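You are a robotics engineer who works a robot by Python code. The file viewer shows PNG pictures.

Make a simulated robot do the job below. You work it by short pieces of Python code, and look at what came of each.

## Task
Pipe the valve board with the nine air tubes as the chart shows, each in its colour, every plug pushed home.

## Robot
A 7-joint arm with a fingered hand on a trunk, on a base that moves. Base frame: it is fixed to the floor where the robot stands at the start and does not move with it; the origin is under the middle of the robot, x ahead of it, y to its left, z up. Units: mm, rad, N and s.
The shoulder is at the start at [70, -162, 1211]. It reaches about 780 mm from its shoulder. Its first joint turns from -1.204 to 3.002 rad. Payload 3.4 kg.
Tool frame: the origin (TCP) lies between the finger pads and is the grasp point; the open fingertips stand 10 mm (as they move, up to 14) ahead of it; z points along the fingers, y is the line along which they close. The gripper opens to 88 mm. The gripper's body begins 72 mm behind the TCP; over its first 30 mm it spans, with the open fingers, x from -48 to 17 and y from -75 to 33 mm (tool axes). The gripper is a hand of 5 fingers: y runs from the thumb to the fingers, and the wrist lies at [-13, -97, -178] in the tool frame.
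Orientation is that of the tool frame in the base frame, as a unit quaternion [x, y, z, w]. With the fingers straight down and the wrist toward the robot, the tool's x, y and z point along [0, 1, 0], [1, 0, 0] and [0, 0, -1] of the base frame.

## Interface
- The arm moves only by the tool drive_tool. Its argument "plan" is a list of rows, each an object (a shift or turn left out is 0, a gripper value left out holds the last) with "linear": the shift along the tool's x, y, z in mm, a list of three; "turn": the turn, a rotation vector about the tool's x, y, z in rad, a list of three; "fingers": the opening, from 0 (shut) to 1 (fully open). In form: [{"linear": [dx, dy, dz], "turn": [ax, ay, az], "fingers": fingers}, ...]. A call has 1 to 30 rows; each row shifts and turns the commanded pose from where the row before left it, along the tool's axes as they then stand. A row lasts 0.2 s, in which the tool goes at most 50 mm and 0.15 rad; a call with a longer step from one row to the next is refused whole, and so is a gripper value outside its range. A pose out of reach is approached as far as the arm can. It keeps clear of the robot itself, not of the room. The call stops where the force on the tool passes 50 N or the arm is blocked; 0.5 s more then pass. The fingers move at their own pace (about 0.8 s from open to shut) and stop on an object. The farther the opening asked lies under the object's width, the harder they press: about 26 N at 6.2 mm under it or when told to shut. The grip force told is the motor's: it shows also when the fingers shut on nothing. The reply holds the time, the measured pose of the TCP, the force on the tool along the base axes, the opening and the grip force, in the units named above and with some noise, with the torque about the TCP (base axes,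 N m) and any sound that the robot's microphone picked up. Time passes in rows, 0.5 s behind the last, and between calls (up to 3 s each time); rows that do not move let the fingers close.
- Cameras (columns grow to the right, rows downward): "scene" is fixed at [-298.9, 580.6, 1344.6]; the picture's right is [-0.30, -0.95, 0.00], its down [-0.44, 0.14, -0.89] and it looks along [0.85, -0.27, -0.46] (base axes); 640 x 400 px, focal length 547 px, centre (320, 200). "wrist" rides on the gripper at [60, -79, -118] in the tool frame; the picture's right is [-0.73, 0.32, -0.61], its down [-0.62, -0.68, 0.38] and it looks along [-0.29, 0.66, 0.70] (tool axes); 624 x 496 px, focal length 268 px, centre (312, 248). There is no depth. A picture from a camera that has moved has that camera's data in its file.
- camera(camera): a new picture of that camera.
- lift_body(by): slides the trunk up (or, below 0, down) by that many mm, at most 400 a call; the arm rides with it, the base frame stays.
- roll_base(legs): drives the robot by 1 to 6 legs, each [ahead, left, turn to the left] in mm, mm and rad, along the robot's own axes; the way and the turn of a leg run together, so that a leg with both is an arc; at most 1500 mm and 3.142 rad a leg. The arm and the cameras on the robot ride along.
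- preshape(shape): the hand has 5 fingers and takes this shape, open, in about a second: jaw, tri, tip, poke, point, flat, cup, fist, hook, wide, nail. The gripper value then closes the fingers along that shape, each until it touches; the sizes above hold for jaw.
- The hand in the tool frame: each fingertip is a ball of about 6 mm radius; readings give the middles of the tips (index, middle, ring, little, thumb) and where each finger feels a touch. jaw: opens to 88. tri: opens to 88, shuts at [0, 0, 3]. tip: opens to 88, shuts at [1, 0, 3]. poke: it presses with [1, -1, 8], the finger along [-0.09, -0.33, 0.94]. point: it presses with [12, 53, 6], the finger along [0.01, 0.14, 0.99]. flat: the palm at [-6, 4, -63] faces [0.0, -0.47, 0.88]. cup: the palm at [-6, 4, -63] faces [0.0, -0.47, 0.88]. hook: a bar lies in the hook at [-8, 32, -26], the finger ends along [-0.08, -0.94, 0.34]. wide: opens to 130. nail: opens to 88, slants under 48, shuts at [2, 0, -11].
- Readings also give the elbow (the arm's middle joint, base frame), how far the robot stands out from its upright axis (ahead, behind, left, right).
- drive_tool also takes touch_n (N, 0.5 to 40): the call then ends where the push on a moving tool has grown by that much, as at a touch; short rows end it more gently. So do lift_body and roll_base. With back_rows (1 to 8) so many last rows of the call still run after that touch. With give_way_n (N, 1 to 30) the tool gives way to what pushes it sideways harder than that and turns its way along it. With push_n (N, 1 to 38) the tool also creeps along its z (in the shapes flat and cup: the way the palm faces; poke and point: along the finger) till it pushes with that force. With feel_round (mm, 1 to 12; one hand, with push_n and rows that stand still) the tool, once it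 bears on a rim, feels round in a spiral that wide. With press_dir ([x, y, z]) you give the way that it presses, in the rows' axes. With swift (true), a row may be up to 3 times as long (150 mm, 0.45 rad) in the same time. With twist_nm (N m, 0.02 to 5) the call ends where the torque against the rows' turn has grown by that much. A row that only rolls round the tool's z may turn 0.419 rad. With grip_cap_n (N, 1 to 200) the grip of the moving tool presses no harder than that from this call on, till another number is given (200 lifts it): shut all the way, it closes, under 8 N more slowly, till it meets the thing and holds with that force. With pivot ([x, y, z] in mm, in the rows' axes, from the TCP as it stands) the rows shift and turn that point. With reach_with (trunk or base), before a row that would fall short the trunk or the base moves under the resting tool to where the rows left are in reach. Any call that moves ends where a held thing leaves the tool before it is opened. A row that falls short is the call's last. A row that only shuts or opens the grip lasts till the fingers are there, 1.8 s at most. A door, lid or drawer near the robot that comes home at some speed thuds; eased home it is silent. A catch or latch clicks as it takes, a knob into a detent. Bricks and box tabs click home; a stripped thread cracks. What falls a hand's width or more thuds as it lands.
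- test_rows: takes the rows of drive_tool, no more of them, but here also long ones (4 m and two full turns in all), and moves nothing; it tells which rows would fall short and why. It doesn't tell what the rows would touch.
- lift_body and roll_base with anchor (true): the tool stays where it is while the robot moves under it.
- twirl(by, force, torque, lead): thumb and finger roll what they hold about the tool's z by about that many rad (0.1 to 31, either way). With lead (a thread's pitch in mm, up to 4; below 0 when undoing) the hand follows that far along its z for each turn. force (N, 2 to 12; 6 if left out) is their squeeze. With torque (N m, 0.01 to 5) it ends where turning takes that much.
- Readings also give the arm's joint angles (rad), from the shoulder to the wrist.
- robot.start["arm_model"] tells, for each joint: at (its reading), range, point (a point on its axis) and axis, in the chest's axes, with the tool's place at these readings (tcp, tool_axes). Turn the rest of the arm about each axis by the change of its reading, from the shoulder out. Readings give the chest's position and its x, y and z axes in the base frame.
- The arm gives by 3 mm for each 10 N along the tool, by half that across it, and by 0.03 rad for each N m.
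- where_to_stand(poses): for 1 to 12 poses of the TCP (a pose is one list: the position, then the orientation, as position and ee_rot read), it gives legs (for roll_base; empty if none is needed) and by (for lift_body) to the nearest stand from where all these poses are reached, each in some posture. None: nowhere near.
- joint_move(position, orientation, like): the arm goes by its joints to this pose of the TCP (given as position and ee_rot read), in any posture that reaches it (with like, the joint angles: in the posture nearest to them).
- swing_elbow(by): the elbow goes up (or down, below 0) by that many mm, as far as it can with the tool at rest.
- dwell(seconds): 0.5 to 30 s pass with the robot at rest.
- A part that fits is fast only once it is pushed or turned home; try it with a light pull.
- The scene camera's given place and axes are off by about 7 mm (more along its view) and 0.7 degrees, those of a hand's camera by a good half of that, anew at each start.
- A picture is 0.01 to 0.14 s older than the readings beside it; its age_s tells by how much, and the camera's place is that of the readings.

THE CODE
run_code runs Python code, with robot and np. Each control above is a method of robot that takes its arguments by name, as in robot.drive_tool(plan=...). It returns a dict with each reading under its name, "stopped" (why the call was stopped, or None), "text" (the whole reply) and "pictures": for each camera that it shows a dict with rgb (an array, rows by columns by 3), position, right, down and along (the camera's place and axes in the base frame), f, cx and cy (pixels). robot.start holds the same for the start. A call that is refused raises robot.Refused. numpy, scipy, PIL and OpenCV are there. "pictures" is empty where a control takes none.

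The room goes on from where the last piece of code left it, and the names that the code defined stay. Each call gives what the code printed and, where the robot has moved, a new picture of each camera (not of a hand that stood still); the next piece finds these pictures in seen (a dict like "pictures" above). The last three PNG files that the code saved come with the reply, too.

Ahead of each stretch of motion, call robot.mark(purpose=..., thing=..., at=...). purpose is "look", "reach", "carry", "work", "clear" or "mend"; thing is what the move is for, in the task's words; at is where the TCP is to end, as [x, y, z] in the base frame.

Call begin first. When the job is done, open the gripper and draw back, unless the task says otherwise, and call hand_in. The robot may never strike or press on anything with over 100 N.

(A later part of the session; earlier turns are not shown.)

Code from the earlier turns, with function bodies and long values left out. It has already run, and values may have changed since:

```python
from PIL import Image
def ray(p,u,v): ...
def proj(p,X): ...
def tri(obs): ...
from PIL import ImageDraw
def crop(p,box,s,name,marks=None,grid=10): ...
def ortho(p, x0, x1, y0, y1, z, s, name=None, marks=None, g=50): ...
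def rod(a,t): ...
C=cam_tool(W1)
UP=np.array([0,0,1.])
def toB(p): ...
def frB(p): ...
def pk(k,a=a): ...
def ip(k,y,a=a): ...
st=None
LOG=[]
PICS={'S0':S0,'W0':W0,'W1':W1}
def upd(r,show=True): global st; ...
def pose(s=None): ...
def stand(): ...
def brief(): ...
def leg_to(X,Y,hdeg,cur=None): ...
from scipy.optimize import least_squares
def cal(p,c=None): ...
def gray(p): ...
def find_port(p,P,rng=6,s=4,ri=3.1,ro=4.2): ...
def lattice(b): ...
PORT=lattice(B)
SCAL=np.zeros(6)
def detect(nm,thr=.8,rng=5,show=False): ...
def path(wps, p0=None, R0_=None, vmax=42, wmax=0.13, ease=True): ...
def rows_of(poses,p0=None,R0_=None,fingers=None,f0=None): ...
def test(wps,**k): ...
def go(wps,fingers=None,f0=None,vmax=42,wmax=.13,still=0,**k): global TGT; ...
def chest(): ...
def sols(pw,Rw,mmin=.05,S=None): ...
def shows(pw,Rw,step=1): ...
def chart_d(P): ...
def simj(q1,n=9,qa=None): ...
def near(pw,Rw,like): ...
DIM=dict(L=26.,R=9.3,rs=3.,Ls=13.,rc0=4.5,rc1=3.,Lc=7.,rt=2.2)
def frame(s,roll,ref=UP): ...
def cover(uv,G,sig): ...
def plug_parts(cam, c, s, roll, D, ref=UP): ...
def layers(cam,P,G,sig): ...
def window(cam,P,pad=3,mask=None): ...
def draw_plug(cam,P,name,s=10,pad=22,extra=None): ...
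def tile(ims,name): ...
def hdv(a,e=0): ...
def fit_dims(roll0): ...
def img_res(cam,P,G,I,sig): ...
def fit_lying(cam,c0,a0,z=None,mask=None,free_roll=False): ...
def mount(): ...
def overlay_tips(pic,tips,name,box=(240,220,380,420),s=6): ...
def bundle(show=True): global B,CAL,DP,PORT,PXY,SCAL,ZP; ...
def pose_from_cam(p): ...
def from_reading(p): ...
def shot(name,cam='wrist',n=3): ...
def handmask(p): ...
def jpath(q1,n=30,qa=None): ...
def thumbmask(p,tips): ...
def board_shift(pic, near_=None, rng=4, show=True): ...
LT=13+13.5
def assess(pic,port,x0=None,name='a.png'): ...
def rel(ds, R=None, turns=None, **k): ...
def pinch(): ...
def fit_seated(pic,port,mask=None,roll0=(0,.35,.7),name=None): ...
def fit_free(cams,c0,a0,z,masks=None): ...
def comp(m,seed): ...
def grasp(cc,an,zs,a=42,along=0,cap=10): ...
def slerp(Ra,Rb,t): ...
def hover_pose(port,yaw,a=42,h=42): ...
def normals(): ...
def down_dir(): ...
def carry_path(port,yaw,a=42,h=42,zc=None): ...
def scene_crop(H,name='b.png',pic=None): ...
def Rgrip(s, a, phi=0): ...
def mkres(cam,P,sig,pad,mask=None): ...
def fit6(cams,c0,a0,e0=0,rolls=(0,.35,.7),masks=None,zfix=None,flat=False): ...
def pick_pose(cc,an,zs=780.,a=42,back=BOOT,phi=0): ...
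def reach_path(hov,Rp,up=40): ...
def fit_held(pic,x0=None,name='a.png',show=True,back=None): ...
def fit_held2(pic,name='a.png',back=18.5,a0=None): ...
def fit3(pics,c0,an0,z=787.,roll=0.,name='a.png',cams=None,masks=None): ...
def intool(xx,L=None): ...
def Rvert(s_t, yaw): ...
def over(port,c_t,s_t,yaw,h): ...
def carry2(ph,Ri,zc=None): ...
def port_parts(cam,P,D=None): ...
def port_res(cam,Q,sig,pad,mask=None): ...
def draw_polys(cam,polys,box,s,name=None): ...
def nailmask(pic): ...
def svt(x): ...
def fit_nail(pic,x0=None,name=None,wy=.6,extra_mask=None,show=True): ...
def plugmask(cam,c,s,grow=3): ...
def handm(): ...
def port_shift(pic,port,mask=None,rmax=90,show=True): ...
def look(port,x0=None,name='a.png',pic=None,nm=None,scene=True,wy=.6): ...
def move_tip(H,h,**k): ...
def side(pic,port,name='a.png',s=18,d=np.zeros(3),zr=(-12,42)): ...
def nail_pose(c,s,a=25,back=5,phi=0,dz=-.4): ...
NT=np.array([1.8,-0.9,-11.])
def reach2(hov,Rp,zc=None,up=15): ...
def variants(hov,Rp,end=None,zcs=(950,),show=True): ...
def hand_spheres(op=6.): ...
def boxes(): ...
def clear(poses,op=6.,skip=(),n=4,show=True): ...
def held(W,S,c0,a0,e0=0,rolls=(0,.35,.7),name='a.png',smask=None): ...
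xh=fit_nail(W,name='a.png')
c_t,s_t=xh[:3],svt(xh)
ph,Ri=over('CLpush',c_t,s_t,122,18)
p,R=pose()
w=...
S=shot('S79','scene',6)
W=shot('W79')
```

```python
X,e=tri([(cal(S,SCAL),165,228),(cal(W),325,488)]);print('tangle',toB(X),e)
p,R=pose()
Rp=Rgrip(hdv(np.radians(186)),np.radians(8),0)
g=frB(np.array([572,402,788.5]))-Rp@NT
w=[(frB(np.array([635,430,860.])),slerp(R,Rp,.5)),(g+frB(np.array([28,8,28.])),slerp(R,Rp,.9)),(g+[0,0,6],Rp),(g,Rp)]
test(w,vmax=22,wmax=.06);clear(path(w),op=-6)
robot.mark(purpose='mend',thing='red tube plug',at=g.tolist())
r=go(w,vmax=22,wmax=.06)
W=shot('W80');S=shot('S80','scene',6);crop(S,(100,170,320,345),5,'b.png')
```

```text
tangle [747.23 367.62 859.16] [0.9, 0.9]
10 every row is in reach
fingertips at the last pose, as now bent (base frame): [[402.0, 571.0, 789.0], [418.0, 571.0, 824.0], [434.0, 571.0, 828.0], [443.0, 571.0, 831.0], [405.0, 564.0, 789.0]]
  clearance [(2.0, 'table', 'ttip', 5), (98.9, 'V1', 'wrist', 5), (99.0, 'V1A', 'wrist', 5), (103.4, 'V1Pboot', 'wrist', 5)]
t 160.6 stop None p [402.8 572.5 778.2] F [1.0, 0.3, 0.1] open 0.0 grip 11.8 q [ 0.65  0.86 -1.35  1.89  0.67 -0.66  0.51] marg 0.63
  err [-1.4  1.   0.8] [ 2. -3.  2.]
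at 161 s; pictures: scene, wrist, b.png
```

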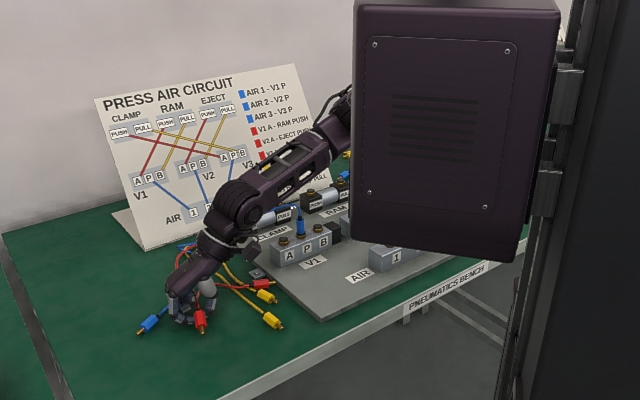

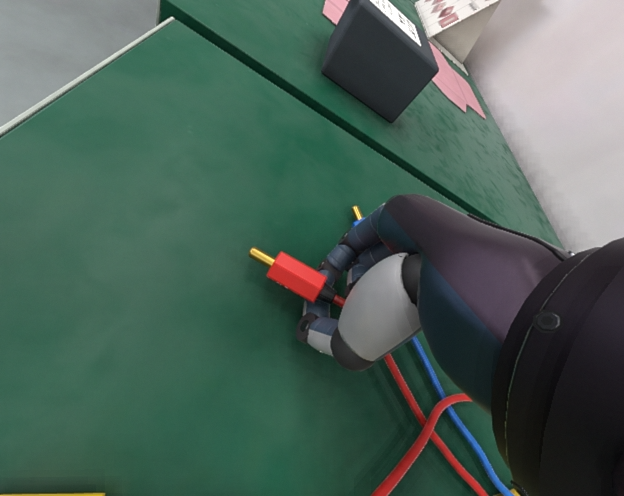

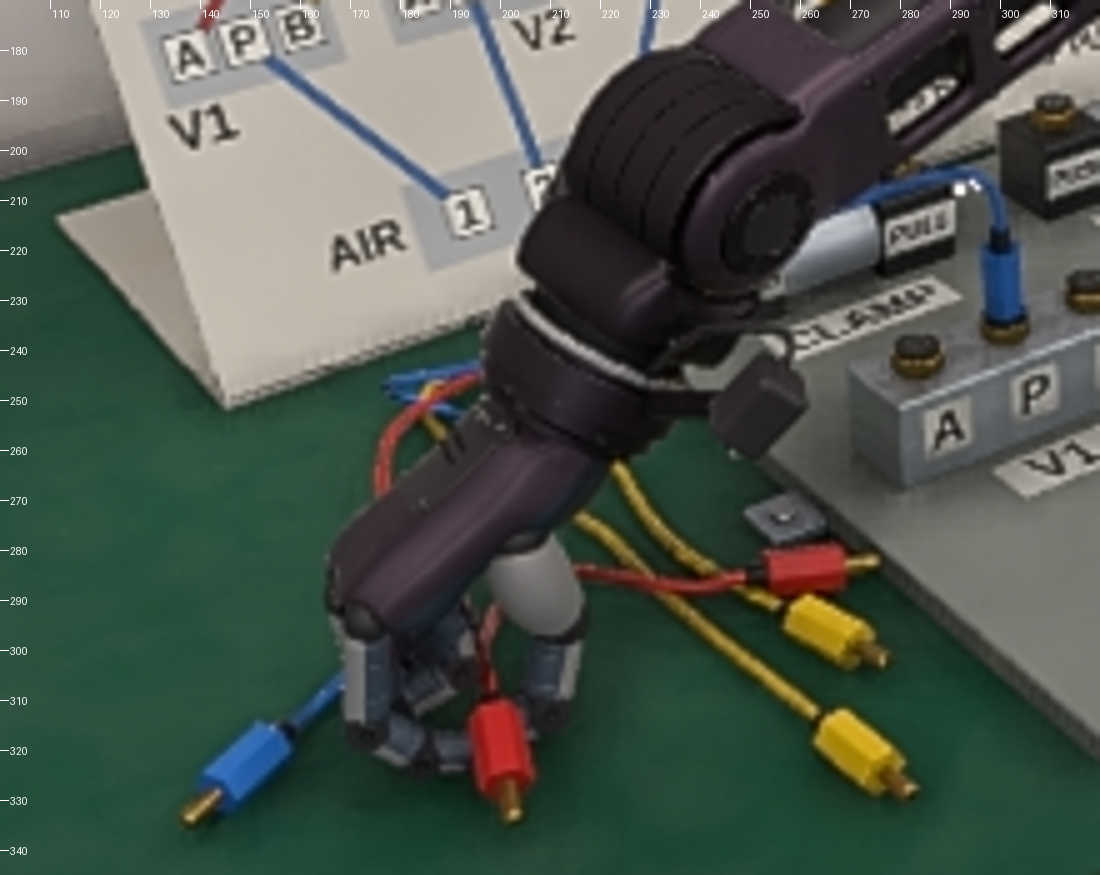

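```python
p,R=pose()
robot.mark(purpose='clear',thing='red tube plug',at=(p+[0,0,60]).tolist())
r=rel([[0,0,0],[0,0,0],[0,0,0],[0,0,6],[0,0,20],[0,0,42]],fingers=.33)
print(st.get('touch'),st.get('heard'))
W=shot('W81');S=shot('S81','scene',6);crop(S,(100,170,320,345),5,'b.png')
ortho(cal(W),330,680,420,700,784,3,'a.png',g=20);
```

```text
t 163.0 stop None p [404.8 570.5 819.6] F [0.1, 0.2, -0.1] open 29.1 grip 0.1 q [ 0.73  0.92 -1.35  2.01  0.71 -0.74  0.55] marg 0.5
  moved [ 2.  -2.  41.4] asked [ 0  0 42] None [1.3, 20.3, -10.9] [0.6, -22.0, -12.2]
None None
at 163 s; pictures: scene, wrist, b.png, a.png
```

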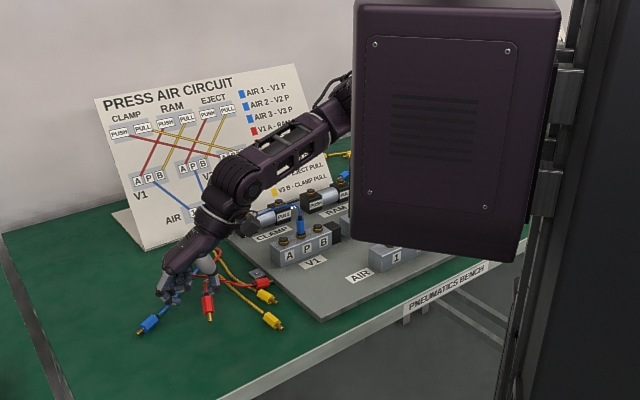

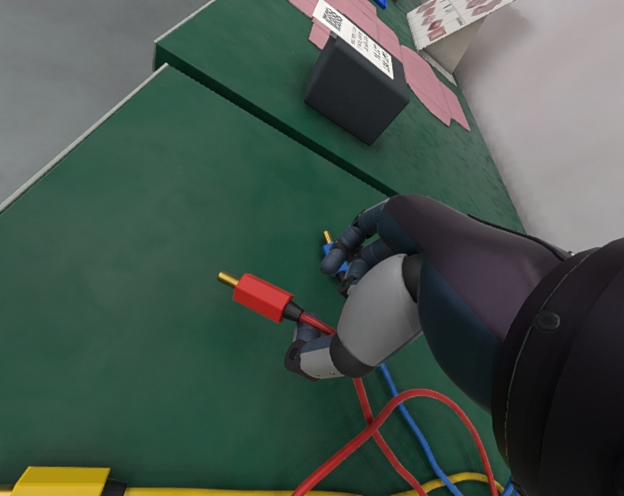

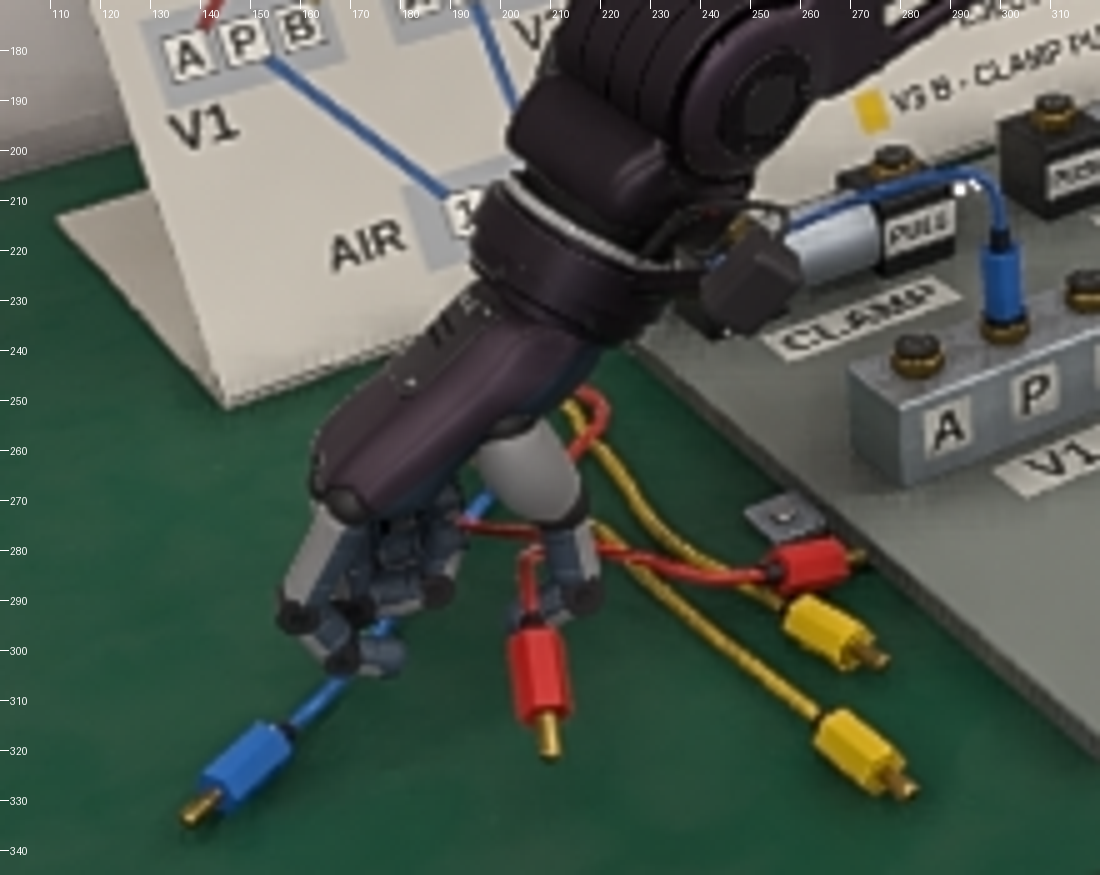

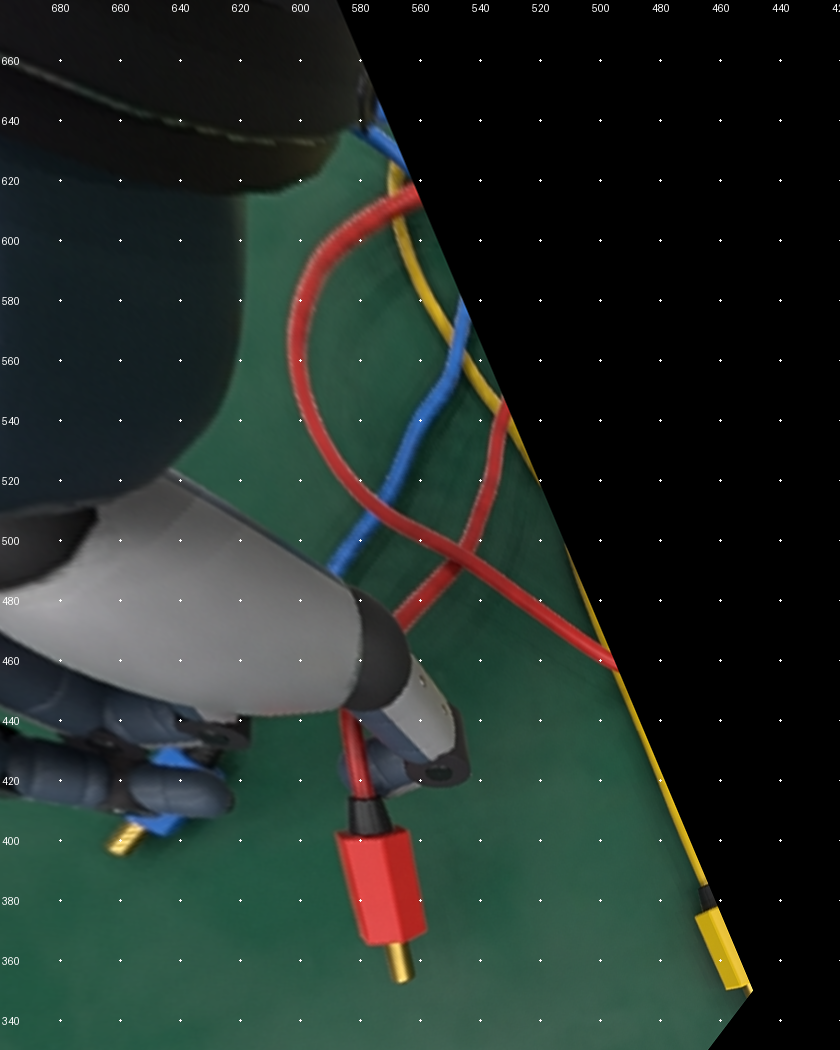

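```python
p,R=pose();yv=R[:,1].copy();yv[2]=0
robot.mark(purpose='mend',thing='red tube plug',at=(p-[0,0,40]-yv*19).tolist())
r=rel([[0,0,-12],[0,0,-28],[0,0,-38]-yv*2,[0,0,-41]-yv*9,[0,0,-41]-yv*16,[0,0,-41]-yv*20])
print(st.get('touch'),pinch())
W=shot('W82');S=shot('S82','scene',6);crop(S,(100,170,320,345),5,'b.png')
```

```text
t 164.6 stop None p [407.5 551.5 777.8] F [0.3, -0.1, -0.3] open 29.0 grip 0.0 q [ 0.64  0.92 -1.36  1.93  0.65 -0.62  0.53] marg 0.58
  moved [  2.7 -19.  -41.8] asked [  2.1 -19.9 -41. ] None [1.3, 20.3, -10.9] [0.6, -22.0, -12.2]
None [408.22 550.68 789.37]
at 165 s; pictures: scene, wrist, b.png
```

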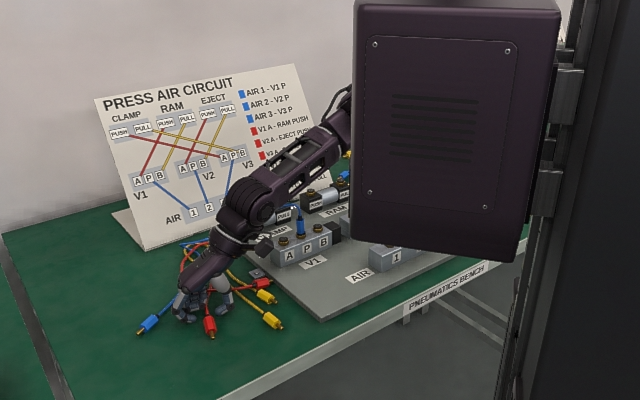

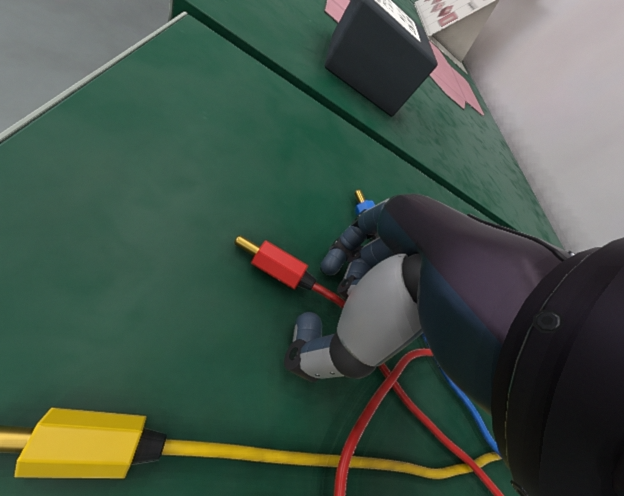

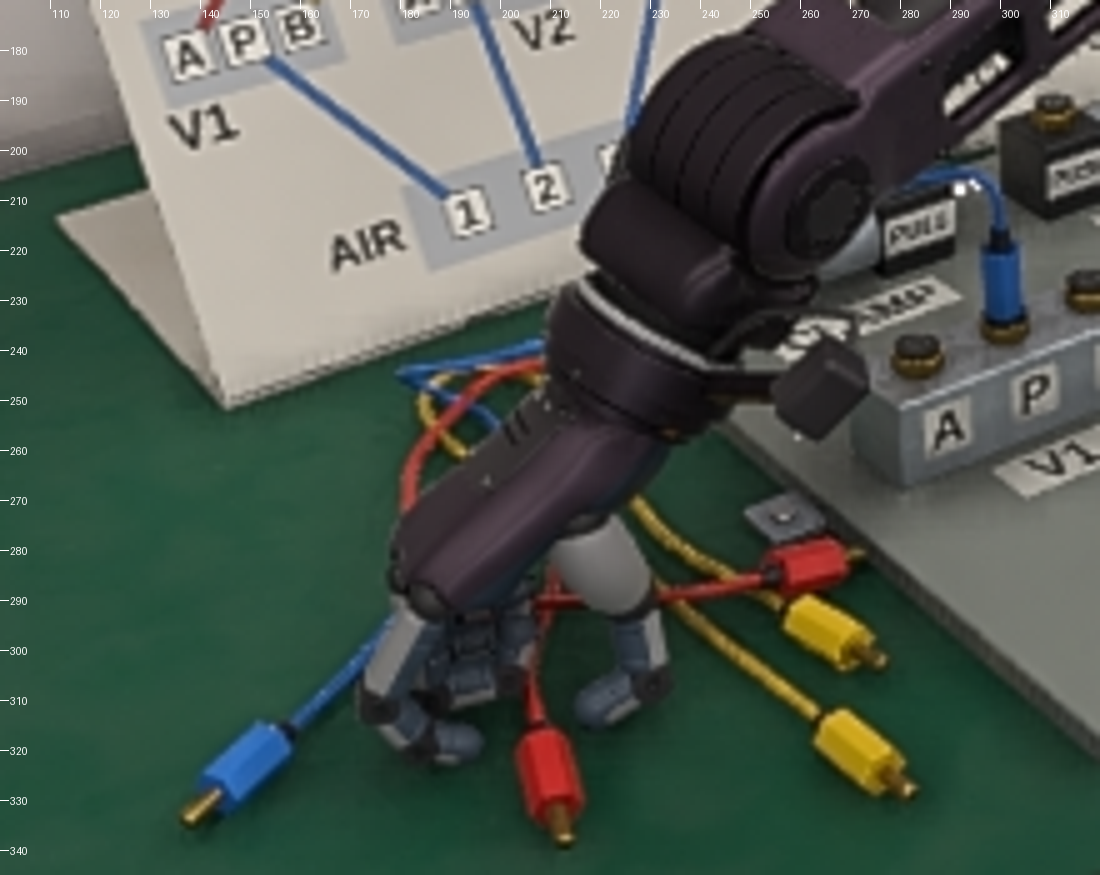

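```python
def fit3(pics,c0,an0,z=787.,roll=0.,name='a.png',cams=None,masks=None):
    cams=cams or [cal(p_) for p_ in pics]
    if masks is None: masks=[nailmask(p_) for p_ in pics]
    mk=lambda cam,x:plug_parts(cam,np.array([x[0],x[1],z]),hdv(x[2]),roll,DIM)
    x=np.array([c0[0],c0[1],an0],float)
    for sig,pad in((2.5,8),(1.5,5),(.7,2.5)):
        fs=[mkres(cam,mk(cam,x),sig,pad,masks[i]) for i,cam in enumerate(cams)]
        o=least_squares(lambda x:np.concatenate([g_(mk(cam,x)) for cam,g_ in zip(cams,fs)]),x,loss='soft_l1',f_scale=6,x_scale=[1,1,.05],max_nfev=12,ftol=1e-4);x=o.x
    print('lying',x[:2].round(1),'heading',np.degrees(x[2]).round(1),'cost',round(o.cost/len(o.fun),1))
    if name: draw_plug(cams[0],mk(cams[0],x),name,pad=60)
    return np.array([x[0],x[1],z]),x[2]
def guess(pic,uv_c,uv_tip,z=787.,cam=None):
    cam=cam or cal(pic);o,d=ray(cam,*uv_c);c=o+d*(z-o[2])/d[2];o,d=ray(cam,*uv_tip);t=o+d*(z-o[2])/d[2];return c,np.arctan2(*(t-c)[[1,0]])
cc,an=fit3([W],*guess(W,(280,264),(238,240)))
def rel_pinch(cc,s):
    p,R=pose();d=pinch()-cc;print('pinch along',(d@s).round(1),'lat',(d@R[:,1]).round(1),'up',d[2].round(1),'tips z',[(p+R@np.array(st['fingertips'][i]))[2].round(1) for i in(0,4)]);return d
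d=rel_pinch(cc,hdv(an))
g,Rp=nail_pose(cc,hdv(an),23,6,0);print(g-pose()[0]);test([(g+[0,0,3],Rp)],vmax=10,wmax=.08)
```

```text
lying [379.  550.3] heading -170.2 cost 11.3
pinch along -28.9 lat -2.7 up 2.4 tips z [np.float64(788.8), np.float64(789.9)]
[-25.36   0.26  -2.03]
5 every row is in reach
fingertips at the last pose, as now bent (base frame): [[381.0, 572.0, 789.0], [403.0, 553.0, 813.0], [419.0, 554.0, 814.0], [429.0, 553.0, 815.0], [388.0, 532.0, 790.0]]
at 165 s; pictures: scene, wrist, a.png
```

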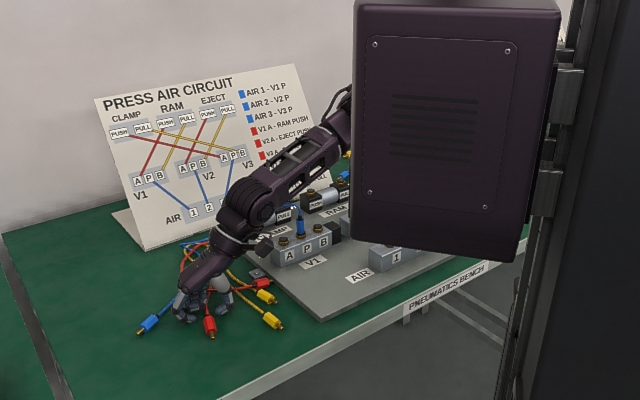

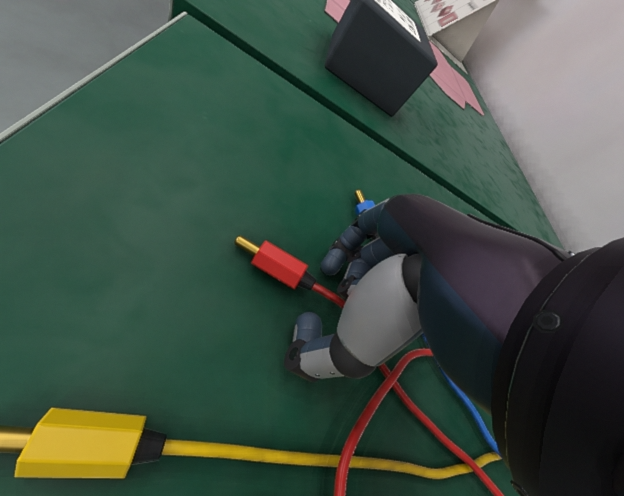

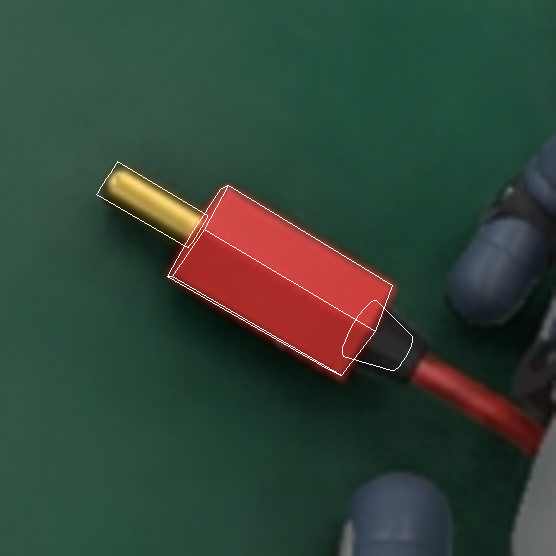

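```python
robot.mark(purpose='reach',thing='red tube plug',at=g.tolist())
r=go([(g+[0,0,4]-hdv(an)*8,slerp(pose()[1],Rp,.8)),(g+[0,0,2.5],Rp)],vmax=10,wmax=.08,fingers=.27)
W=shot('W83');S=shot('S83','scene',6)
xx=held(W,S,cc,an,0,rolls=(0,.5));d=rel_pinch(xx[:3],hdv(xx[3]));print(st.get('touch'))
```

```text
t 166.4 stop None p [380.  552.5 777.5] F [0.2, -0.2, -0.3] open 22.5 grip 0.1 q [ 0.78  0.9  -1.54  1.8   1.27 -0.43  0.14] marg 0.72
  err [-2.1  0.7 -0.8] [-3.  5. -3.]
  costs [(np.float64(10.0), np.float64(-4.0)), (np.float64(10.0), np.float64(-3.0))]
c [375.9 550.2 789. ] ang [-179.2   -7.2   -3.7] pinch: along -6.4 lat 1.1 toward palm -1.8 | a 30.6 side 8.8
pinch along -6.6 lat 1.1 up -1.0 tips z [np.float64(787.1), np.float64(788.9)]
None
at 166 s; pictures: scene, wrist, a.png
```

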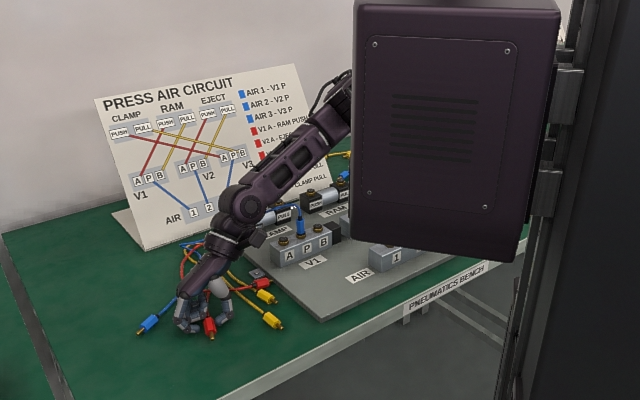

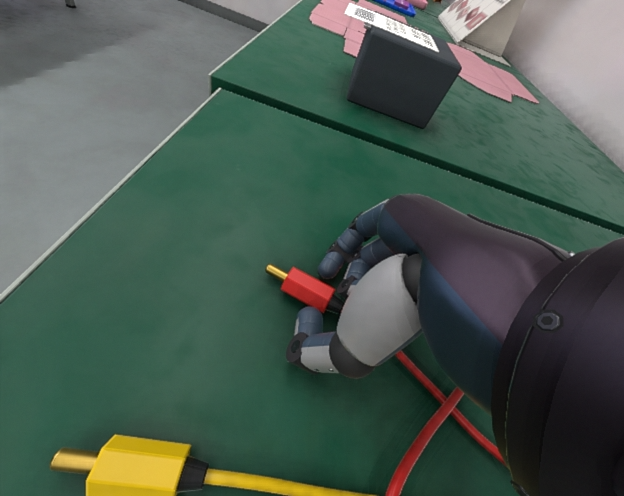

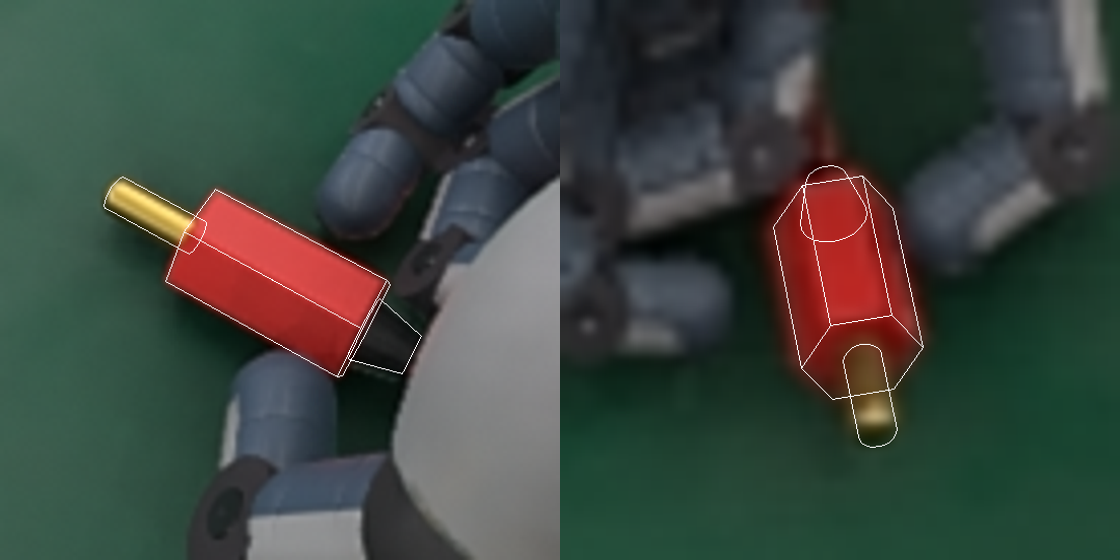

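```python
s0=hdv(xx[3],np.radians(-6));c0=xx[:3]-[0,0,.3]
g,Rp=nail_pose(c0,s0,25,6,2,dz=.5)
r=go([(g,Rp)],vmax=10,wmax=.1);d=rel_pinch(c0,s0)
r=upd(robot.drive_tool(plan=[{'linear':[0,0,0],'fingers':0}]+[{'linear':[0,0,0]}],grip_cap_n=5))
print(st['fingertips']);normals()
W=shot('W84');S=shot('S84','scene',6)
xx=held(W,S,xx[:3],xx[3],xx[4],rolls=(0,.5))
```

```text
t 167.4 stop None p [382.7 549.1 779.3] F [-0.4, 0.1, 0.0] open 22.5 grip 0.1 q [ 0.64  0.91 -1.38  1.92  0.79 -0.58  0.6 ] marg 0.6
  err [ 2.7 -1.7  0.5] [-5. -4.  4.]
pinch along -8.5 lat -1.4 up 1.3 tips z [np.float64(788.4), np.float64(791.6)]
t 168.8 stop None p [382.5 549.2 779.2] F [-0.3, 0.0, 0.6] open 10.9 grip 4.9 q [ 0.64  0.91 -1.38  1.92  0.8  -0.58  0.6 ] marg 0.6
[[3.0, 8.9, -11.4], [-6.7, -3.1, -44.9], [-20.7, -5.3, -50.8], [-29.1, -6.9, -55.1], [1.3, -13.6, -12.3]]
   index centre [  3.    8.9 -11.4] z 790.6 touch-centre (tool) [ 0.6 -3.7 -0.9] elev 18.0
   thumb centre [  1.3 -13.6 -12.3] z 791.8 touch-centre (tool) [-0.7  3.3  0.9] elev -20.0
  costs [(np.float64(12.6), np.float64(-12.0)), (np.float64(12.6), np.float64(48.0))]
c [378.7 548.5 789.3] ang [-179.5  -11.   -12.4] pinch: along -5.9 lat -1.3 toward palm 0.7 | a 29.8 side 0.9
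at 169 s; pictures: scene, wrist, a.png
```

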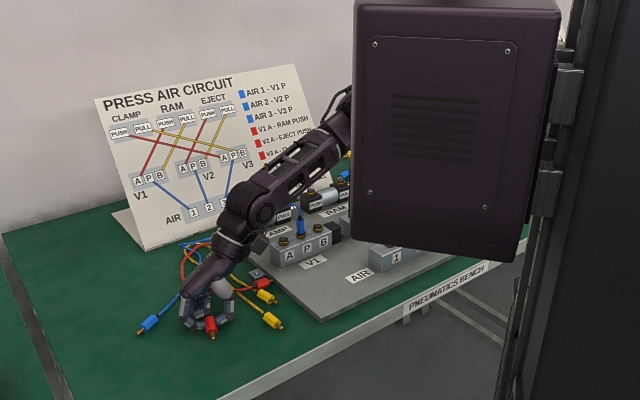

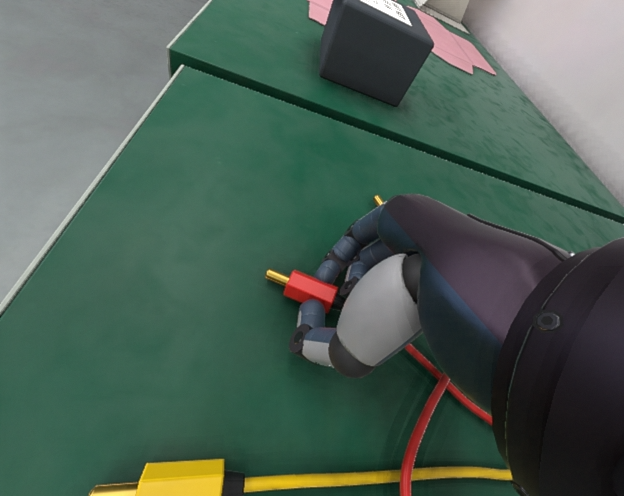

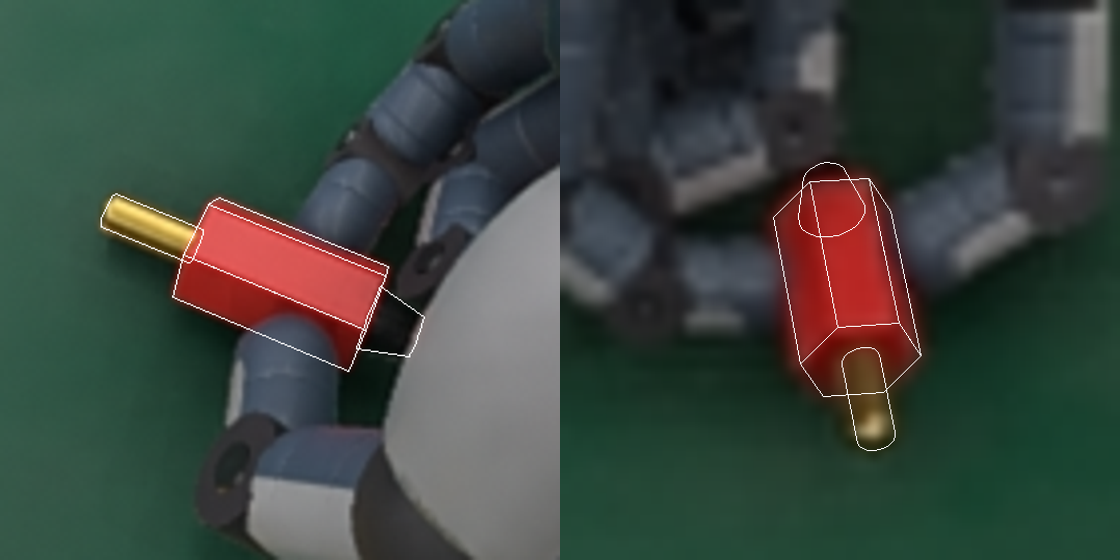

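```python
robot.mark(purpose='carry',thing='red tube plug to CLAMP PUSH',at=(PORT['CLpush']+[0,0,20]).tolist())
r=rel([[0,0,4],[0,0,11],[0,0,19],[0,0,27],[0,0,32]],grip_cap_n=12,fingers=0)
normals()
W=shot('W85');xh=fit_nail(W,name='a.png')
c_t,s_t=xh[:3],svt(xh)
ph,Ri=over('CLpush',c_t,s_t,122,18);p,R=pose()
w=[(frB(np.array([575,385,880.])),slerp(R,Ri,.12)),(frB(np.array([640,345,940.])),slerp(R,Ri,.45)),(frB(np.array([725,270,950.])),slerp(R,Ri,.88)),(ph+[0,0,30],Ri),(ph,Ri)]
test(w+[(ph-[0,0,35],Ri)],vmax=38,wmax=.12);clear(path(w),op=0);clear([(ph-[0,0,35],Ri)],op=0,skip=('CLpush',))
```

```text
t 170.2 stop None p [380.6 549.2 811.3] F [-0.1, -0.7, 0.1] open 8.5 grip 12.3 q [ 0.67  0.95 -1.35  2.02  0.82 -0.65  0.63] marg 0.5
  moved [-1.9  0.  32.1] asked [ 0  0 32] None [3.8, 8.0, -11.0] [1.8, -13.3, -12.2]
   index centre [  3.8   8.  -11. ] z 822.6 touch-centre (tool) [ 0.3 -3.7 -0.9] elev 16.0
   thumb centre [  1.8 -13.3 -12.2] z 823.9 touch-centre (tool) [0.3 4.4 0.7] elev -9.0
held c [ 7.3 -1.6 -8.7] a 27.2 side -2.2 roll 11.0 ahead 5.3 off [-1.  -0.5] cost [np.float64(12.0), np.float64(12.0), np.float64(12.0), np.float64(12.8)] tips [[30.9, -2.6, 3.4], [30.9, -2.6, 3.4], [30.9, -2.6, 3.4]]
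18 every row is in reach
fingertips at the last pose, as now bent (base frame): [[630.0, 455.0, 852.0], [620.0, 425.0, 878.0], [623.0, 425.0, 894.0], [625.0, 425.0, 904.0], [646.0, 442.0, 853.0]]
  clearance [(43.8, 'CLpush', 'ttip', 14), (48.0, 'RAM', 'cam', 14), (48.7, 'RAMpush', 'cam', 14), (49.6, 'V1', 'cam', 14)]
  clearance [(18.3, 'CL', 'ttip', 0), (26.8, 'RAM', 'cam', 0), (27.2, 'CLpull', 'tbase', 0), (29.1, 'V1', 'cam', 0)]
at 170 s; pictures: scene, wrist, a.png
```

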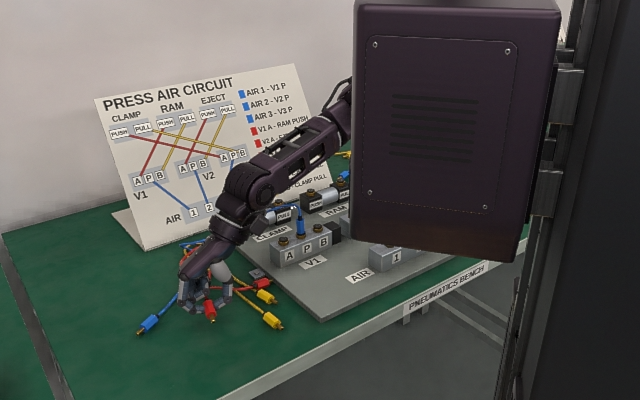

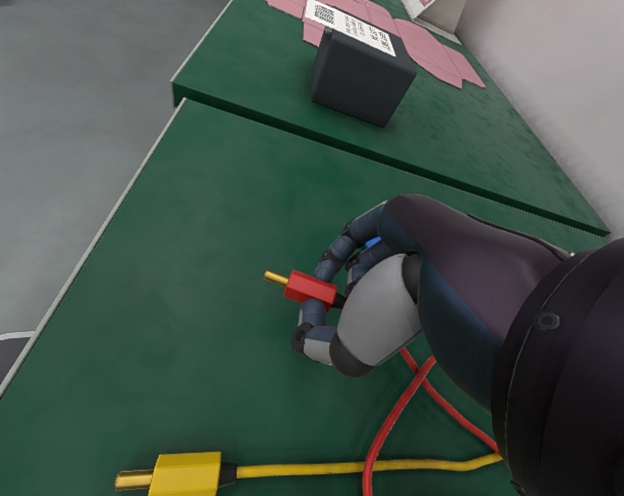

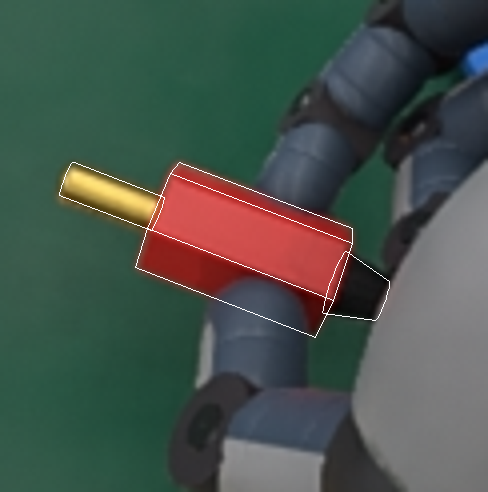

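```python
r=go(w,vmax=34,wmax=.11);normals();print(st['fingertips'])
H=look('CLpush',xh);S=shot('S86','scene',6);crop(S,(100,130,360,345),4,'b.png')
```

```text
t 175.8 stop None p [645.3 458.6 885.3] F [0.0, -0.3, -0.4] open 7.7 grip 11.7 q [-0.32  1.33 -0.32  1.7   0.12  0.42 -0.34] marg 0.81
  err [2.2 0.5 0.7] [ 5.  0. -4.]
   index centre [  2.5   8.5 -11.9] z 888.8 touch-centre (tool) [ 2.  -3.4 -0.1] elev -28.0
   thumb centre [  4.8 -13.  -11.7] z 885.8 touch-centre (tool) [-1.6  2.7  0.6] elev 23.0
[[2.5, 8.5, -11.9], [-7.0, -2.6, -49.3], [-20.6, -3.2, -55.0], [-31.6, -5.1, -59.3], [4.8, -13.0, -11.7]]
held c [ 8.9 -2.  -9.7] a 18.6 side 6.8 roll 28.0 ahead 5.6 off [ 0.7 -0.3] cost [np.float64(12.7), np.float64(13.7), np.float64(16.4)] tips [[33.8, 1.2, -1.3], [32.7, 2.9, 0.8], [32.8, 2.6, 0.2]]
port shift [-1.2  0.1  0.2] ['CLpush', 'CLpull'] cost 11.0
tip-port (bench) [-3.3  0.2 18.1] axis [-0.21  0.06 -0.98] tilt 12.4
at 176 s; pictures: scene, wrist, a.png, b.png
```

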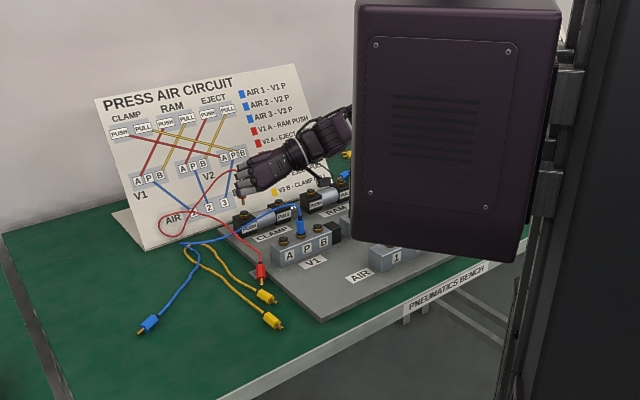

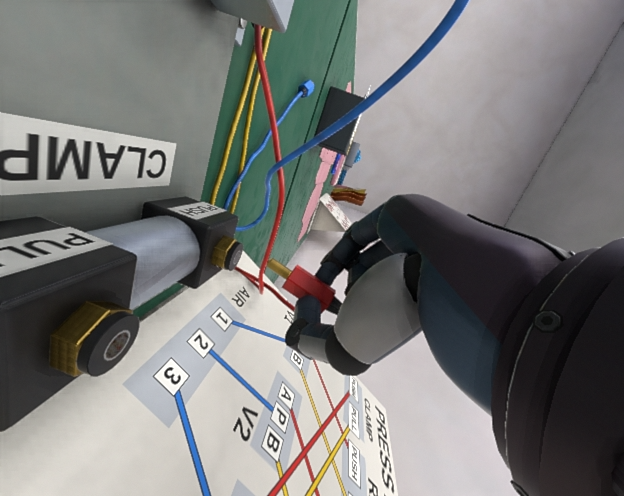

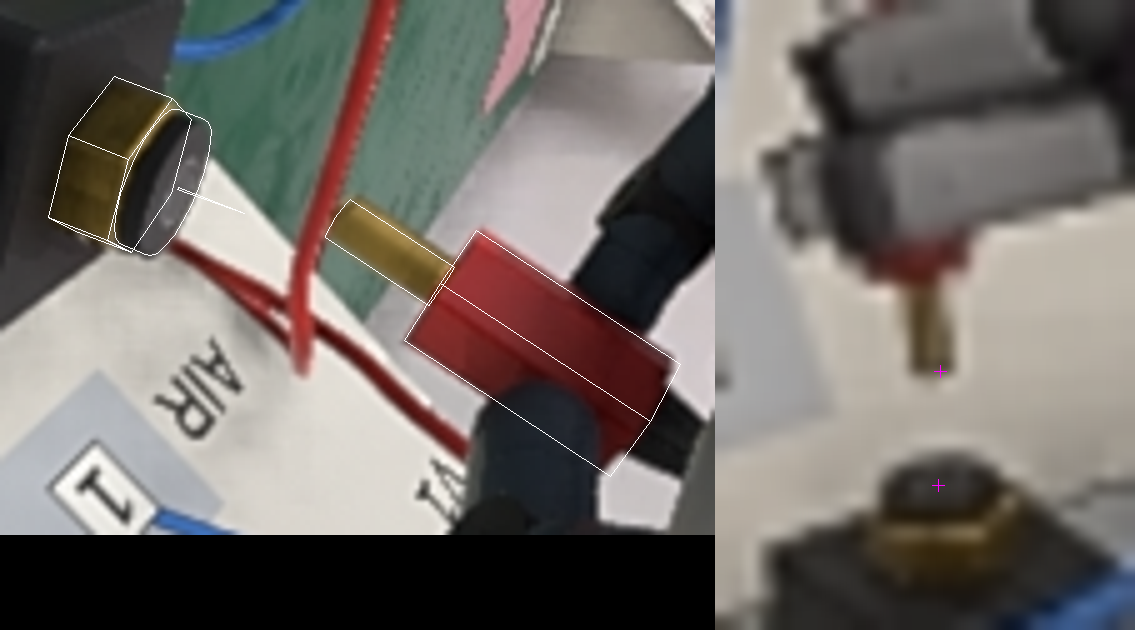

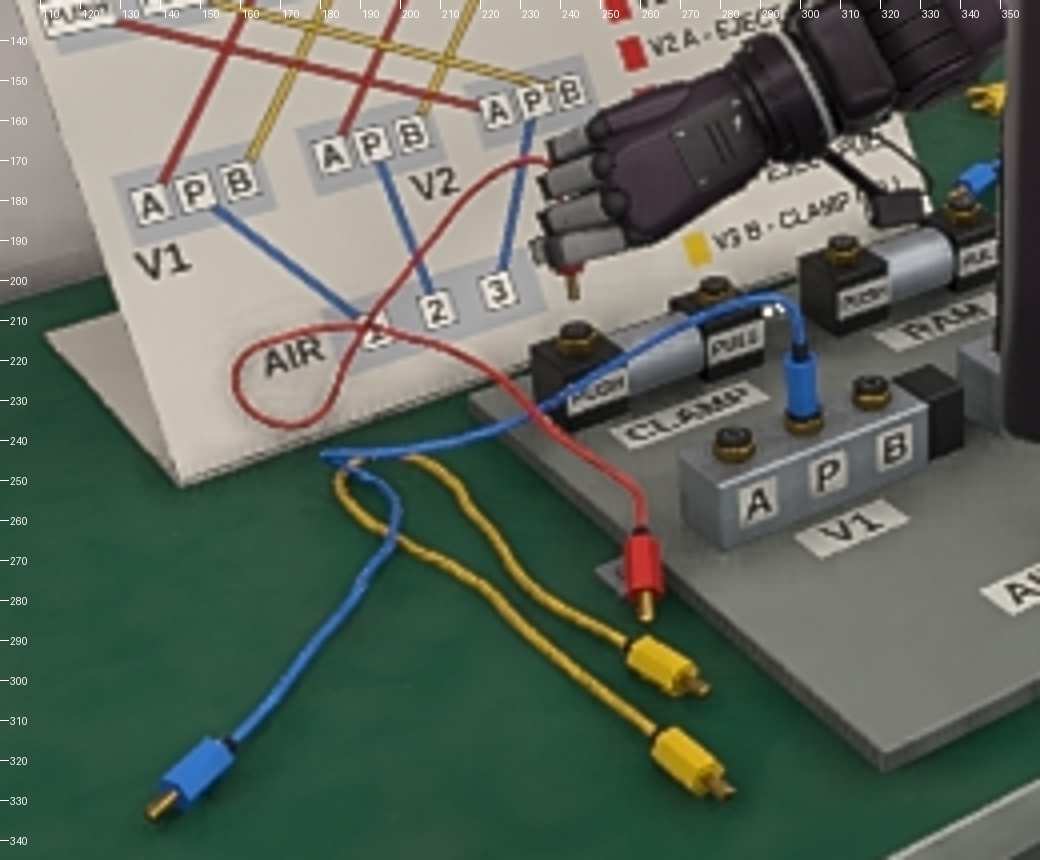

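```python
def align(H,port,h=2.,frac=1.,bias=None):
    # turn the hand so that the plug stands upright, tip h over the hole
    ax=np.cross(H['s'],-UP);n=np.linalg.norm(ax);Rn=(rod(ax/n,np.arcsin(n)*frac) if n>1e-4 else np.eye(3))@H['R']
    tip_t=H['x'][:3]+svt(H['x'])*LT;pn=H['P']+[0,0,h]-Rn@tip_t+(0 if bias is None else bias)
    return pn,Rn
pn,Rn=align(H,'CLpush',2.5,bias=frB(np.array([-.4,-.6,0])))
clear([(pn-[0,0,20],Rn)],op=0,skip=('CLpush',));test([(pn,Rn),(pn-[0,0,22],Rn)],vmax=10,wmax=.07)
r=go([(pn,Rn)],vmax=10,wmax=.08)
H=look('CLpush',H['x'])
```

```text
clearance [(15.7, 'CL', 'iDIP', 0), (25.7, 'RAM', 'cam', 0), (26.5, 'board', 'cam', 0), (26.8, 'V1', 'cam', 0)]
7 every row is in reach
fingertips at the last pose, as now bent (base frame): [[626.0, 454.0, 849.0], [611.0, 424.0, 872.0], [611.0, 423.0, 887.0], [610.0, 423.0, 898.0], [642.0, 440.0, 850.0]]
t 177.2 stop None p [638.6 456.7 871.4] F [-1.1, 0.7, 0.7] open 8.3 grip 11.3 q [-0.41  1.2  -0.21  1.73  0.04  0.34 -0.57] marg 0.74
  err [-3.1 -1.7 -0.4] [-4.  1.  3.]
held c [ 8.9 -1.8 -8.8] a 17.5 side 2.1 roll -1.0 ahead 4.7 off [-0.  -1.3] cost [np.float64(22.4), np.float64(22.5), np.float64(22.5)] tips [[34.2, -0.8, -0.8], [34.2, -0.9, -1.0], [34.3, -1.0, -1.0]]
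port shift [-2.  -0.6 -0.4] ['CLpush', 'CLpull'] cost 13.7
tip-port (bench) [-1.7 -2.2  2.5] axis [ 0.02 -0.08 -1.  ] tilt 5.0
at 177 s; pictures: scene, wrist, a.png
```

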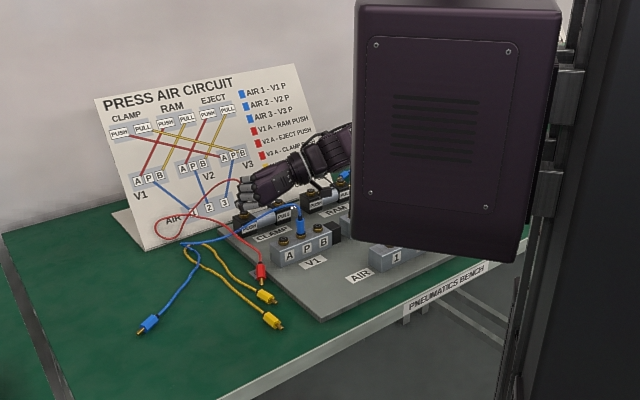

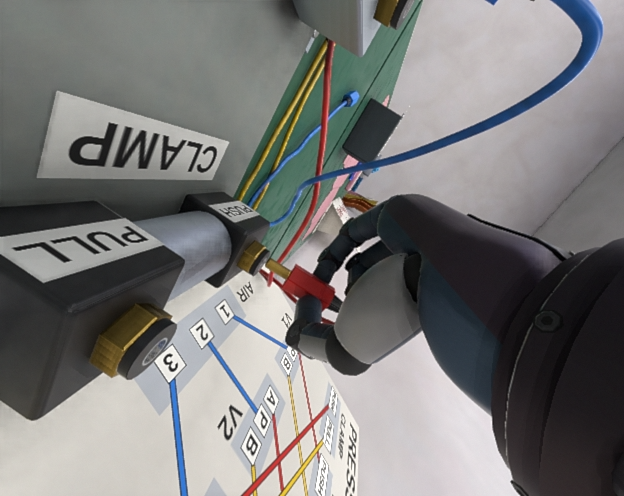

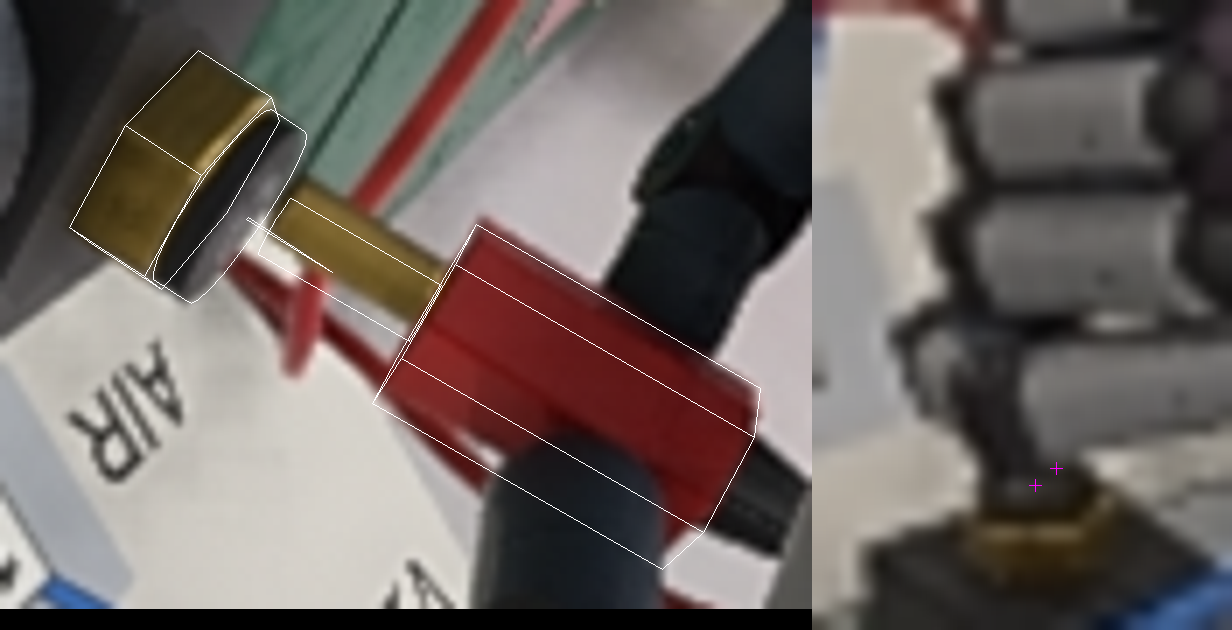

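```python
def look(port,x0=None,name='a.png',pic=None,nm=None,scene=True,wy=.6,keep=False):
    W=pic or shot(nm or 'W%d'%len(LOG));x=x0 if keep else fit_nail(W,x0,wy=wy);p,R=pose(W['reply']);cam=cal(W);c=p+R@x[:3];s=R@svt(x)
    d=port_shift(W,port,plugmask(cam,c,s,2));P=PORT[port]+d;tip=c+s*LT
    print('tip-port (bench)',toB(tip-P).round(1),'axis',toB(s).round(2),'tilt',np.degrees(np.arccos(-s[2])).round(1))
    if name:
        Pp=plug_parts(cam,c,s,x[5],DIM,ref=R[:,1]);Q=port_parts(cam,P);uv=proj(cam,np.array([P,c]));m=uv.mean(0);e=max(50,np.linalg.norm(uv[0]-uv[1])/2+32)
        box=(int(m[0]-e),int(m[1]-e*.75),int(m[0]+e),int(m[1]+e*.75))
        im=draw_polys(cam,Pp['faces']+[Pp['stem']]+Q['faces']+[Q['disc'],np.array([P+[0,0,.1],P+[.2,0,0],P+[0,.2,0],P+[0,0,8]])],box,max(3,int(420/e)))
        ims=[im]
        if scene:
            Sx=shot('S%d'%len(LOG),'scene',6);SC=cal(Sx,SCAL);u,v=proj(SC,PORT[port]).astype(int);b=(u-14,v-32,u+14,v+10)
            if 14<u<626:
                im2=Image.fromarray(Sx['rgb']).crop(b).resize((28*15,42*15),Image.BICUBIC);dd=ImageDraw.Draw(im2)
                for X in(PORT[port],tip-d):
                    q=(proj(SC,X)-b[:2])*15;dd.line([q[0]-6,q[1],q[0]+6,q[1]],fill='magenta');dd.line([q[0],q[1]-6,q[0],q[1]+6],fill='magenta')
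                ims.append(im2)
        tile(ims,name)
    return dict(x=x,c=c,s=s,tip=tip,P=P,p=p,R=R,W=W,d=d)
print([k for k in PICS][-6:])
Wh=[PICS[k] for k in PICS if k[0]=='W' and abs(PICS[k]['reply'].get('time',0)-175.8)<.5][0]
xh=fit_nail(Wh,xh)
H=look('CLpush',xh,pic=H['W'],keep=True,scene=False)
```

```text
['W85', 'W93', 'S93', 'S86', 'W94', 'S94']
held c [ 8.9 -2.  -9.7] a 18.6 side 6.8 roll 28.0 ahead 5.6 off [ 0.7 -0.3] cost [np.float64(12.7), np.float64(13.7), np.float64(16.4)] tips [[33.8, 1.2, -1.3], [32.7, 2.9, 0.8], [32.8, 2.6, 0.2]]
port shift [-2.  -0.6 -0.4] ['CLpush', 'CLpull'] cost 13.7
tip-port (bench) [-3.  -0.6  2.7] axis [-0. -0. -1.] tilt 0.2
at 177 s; pictures: a.png
```

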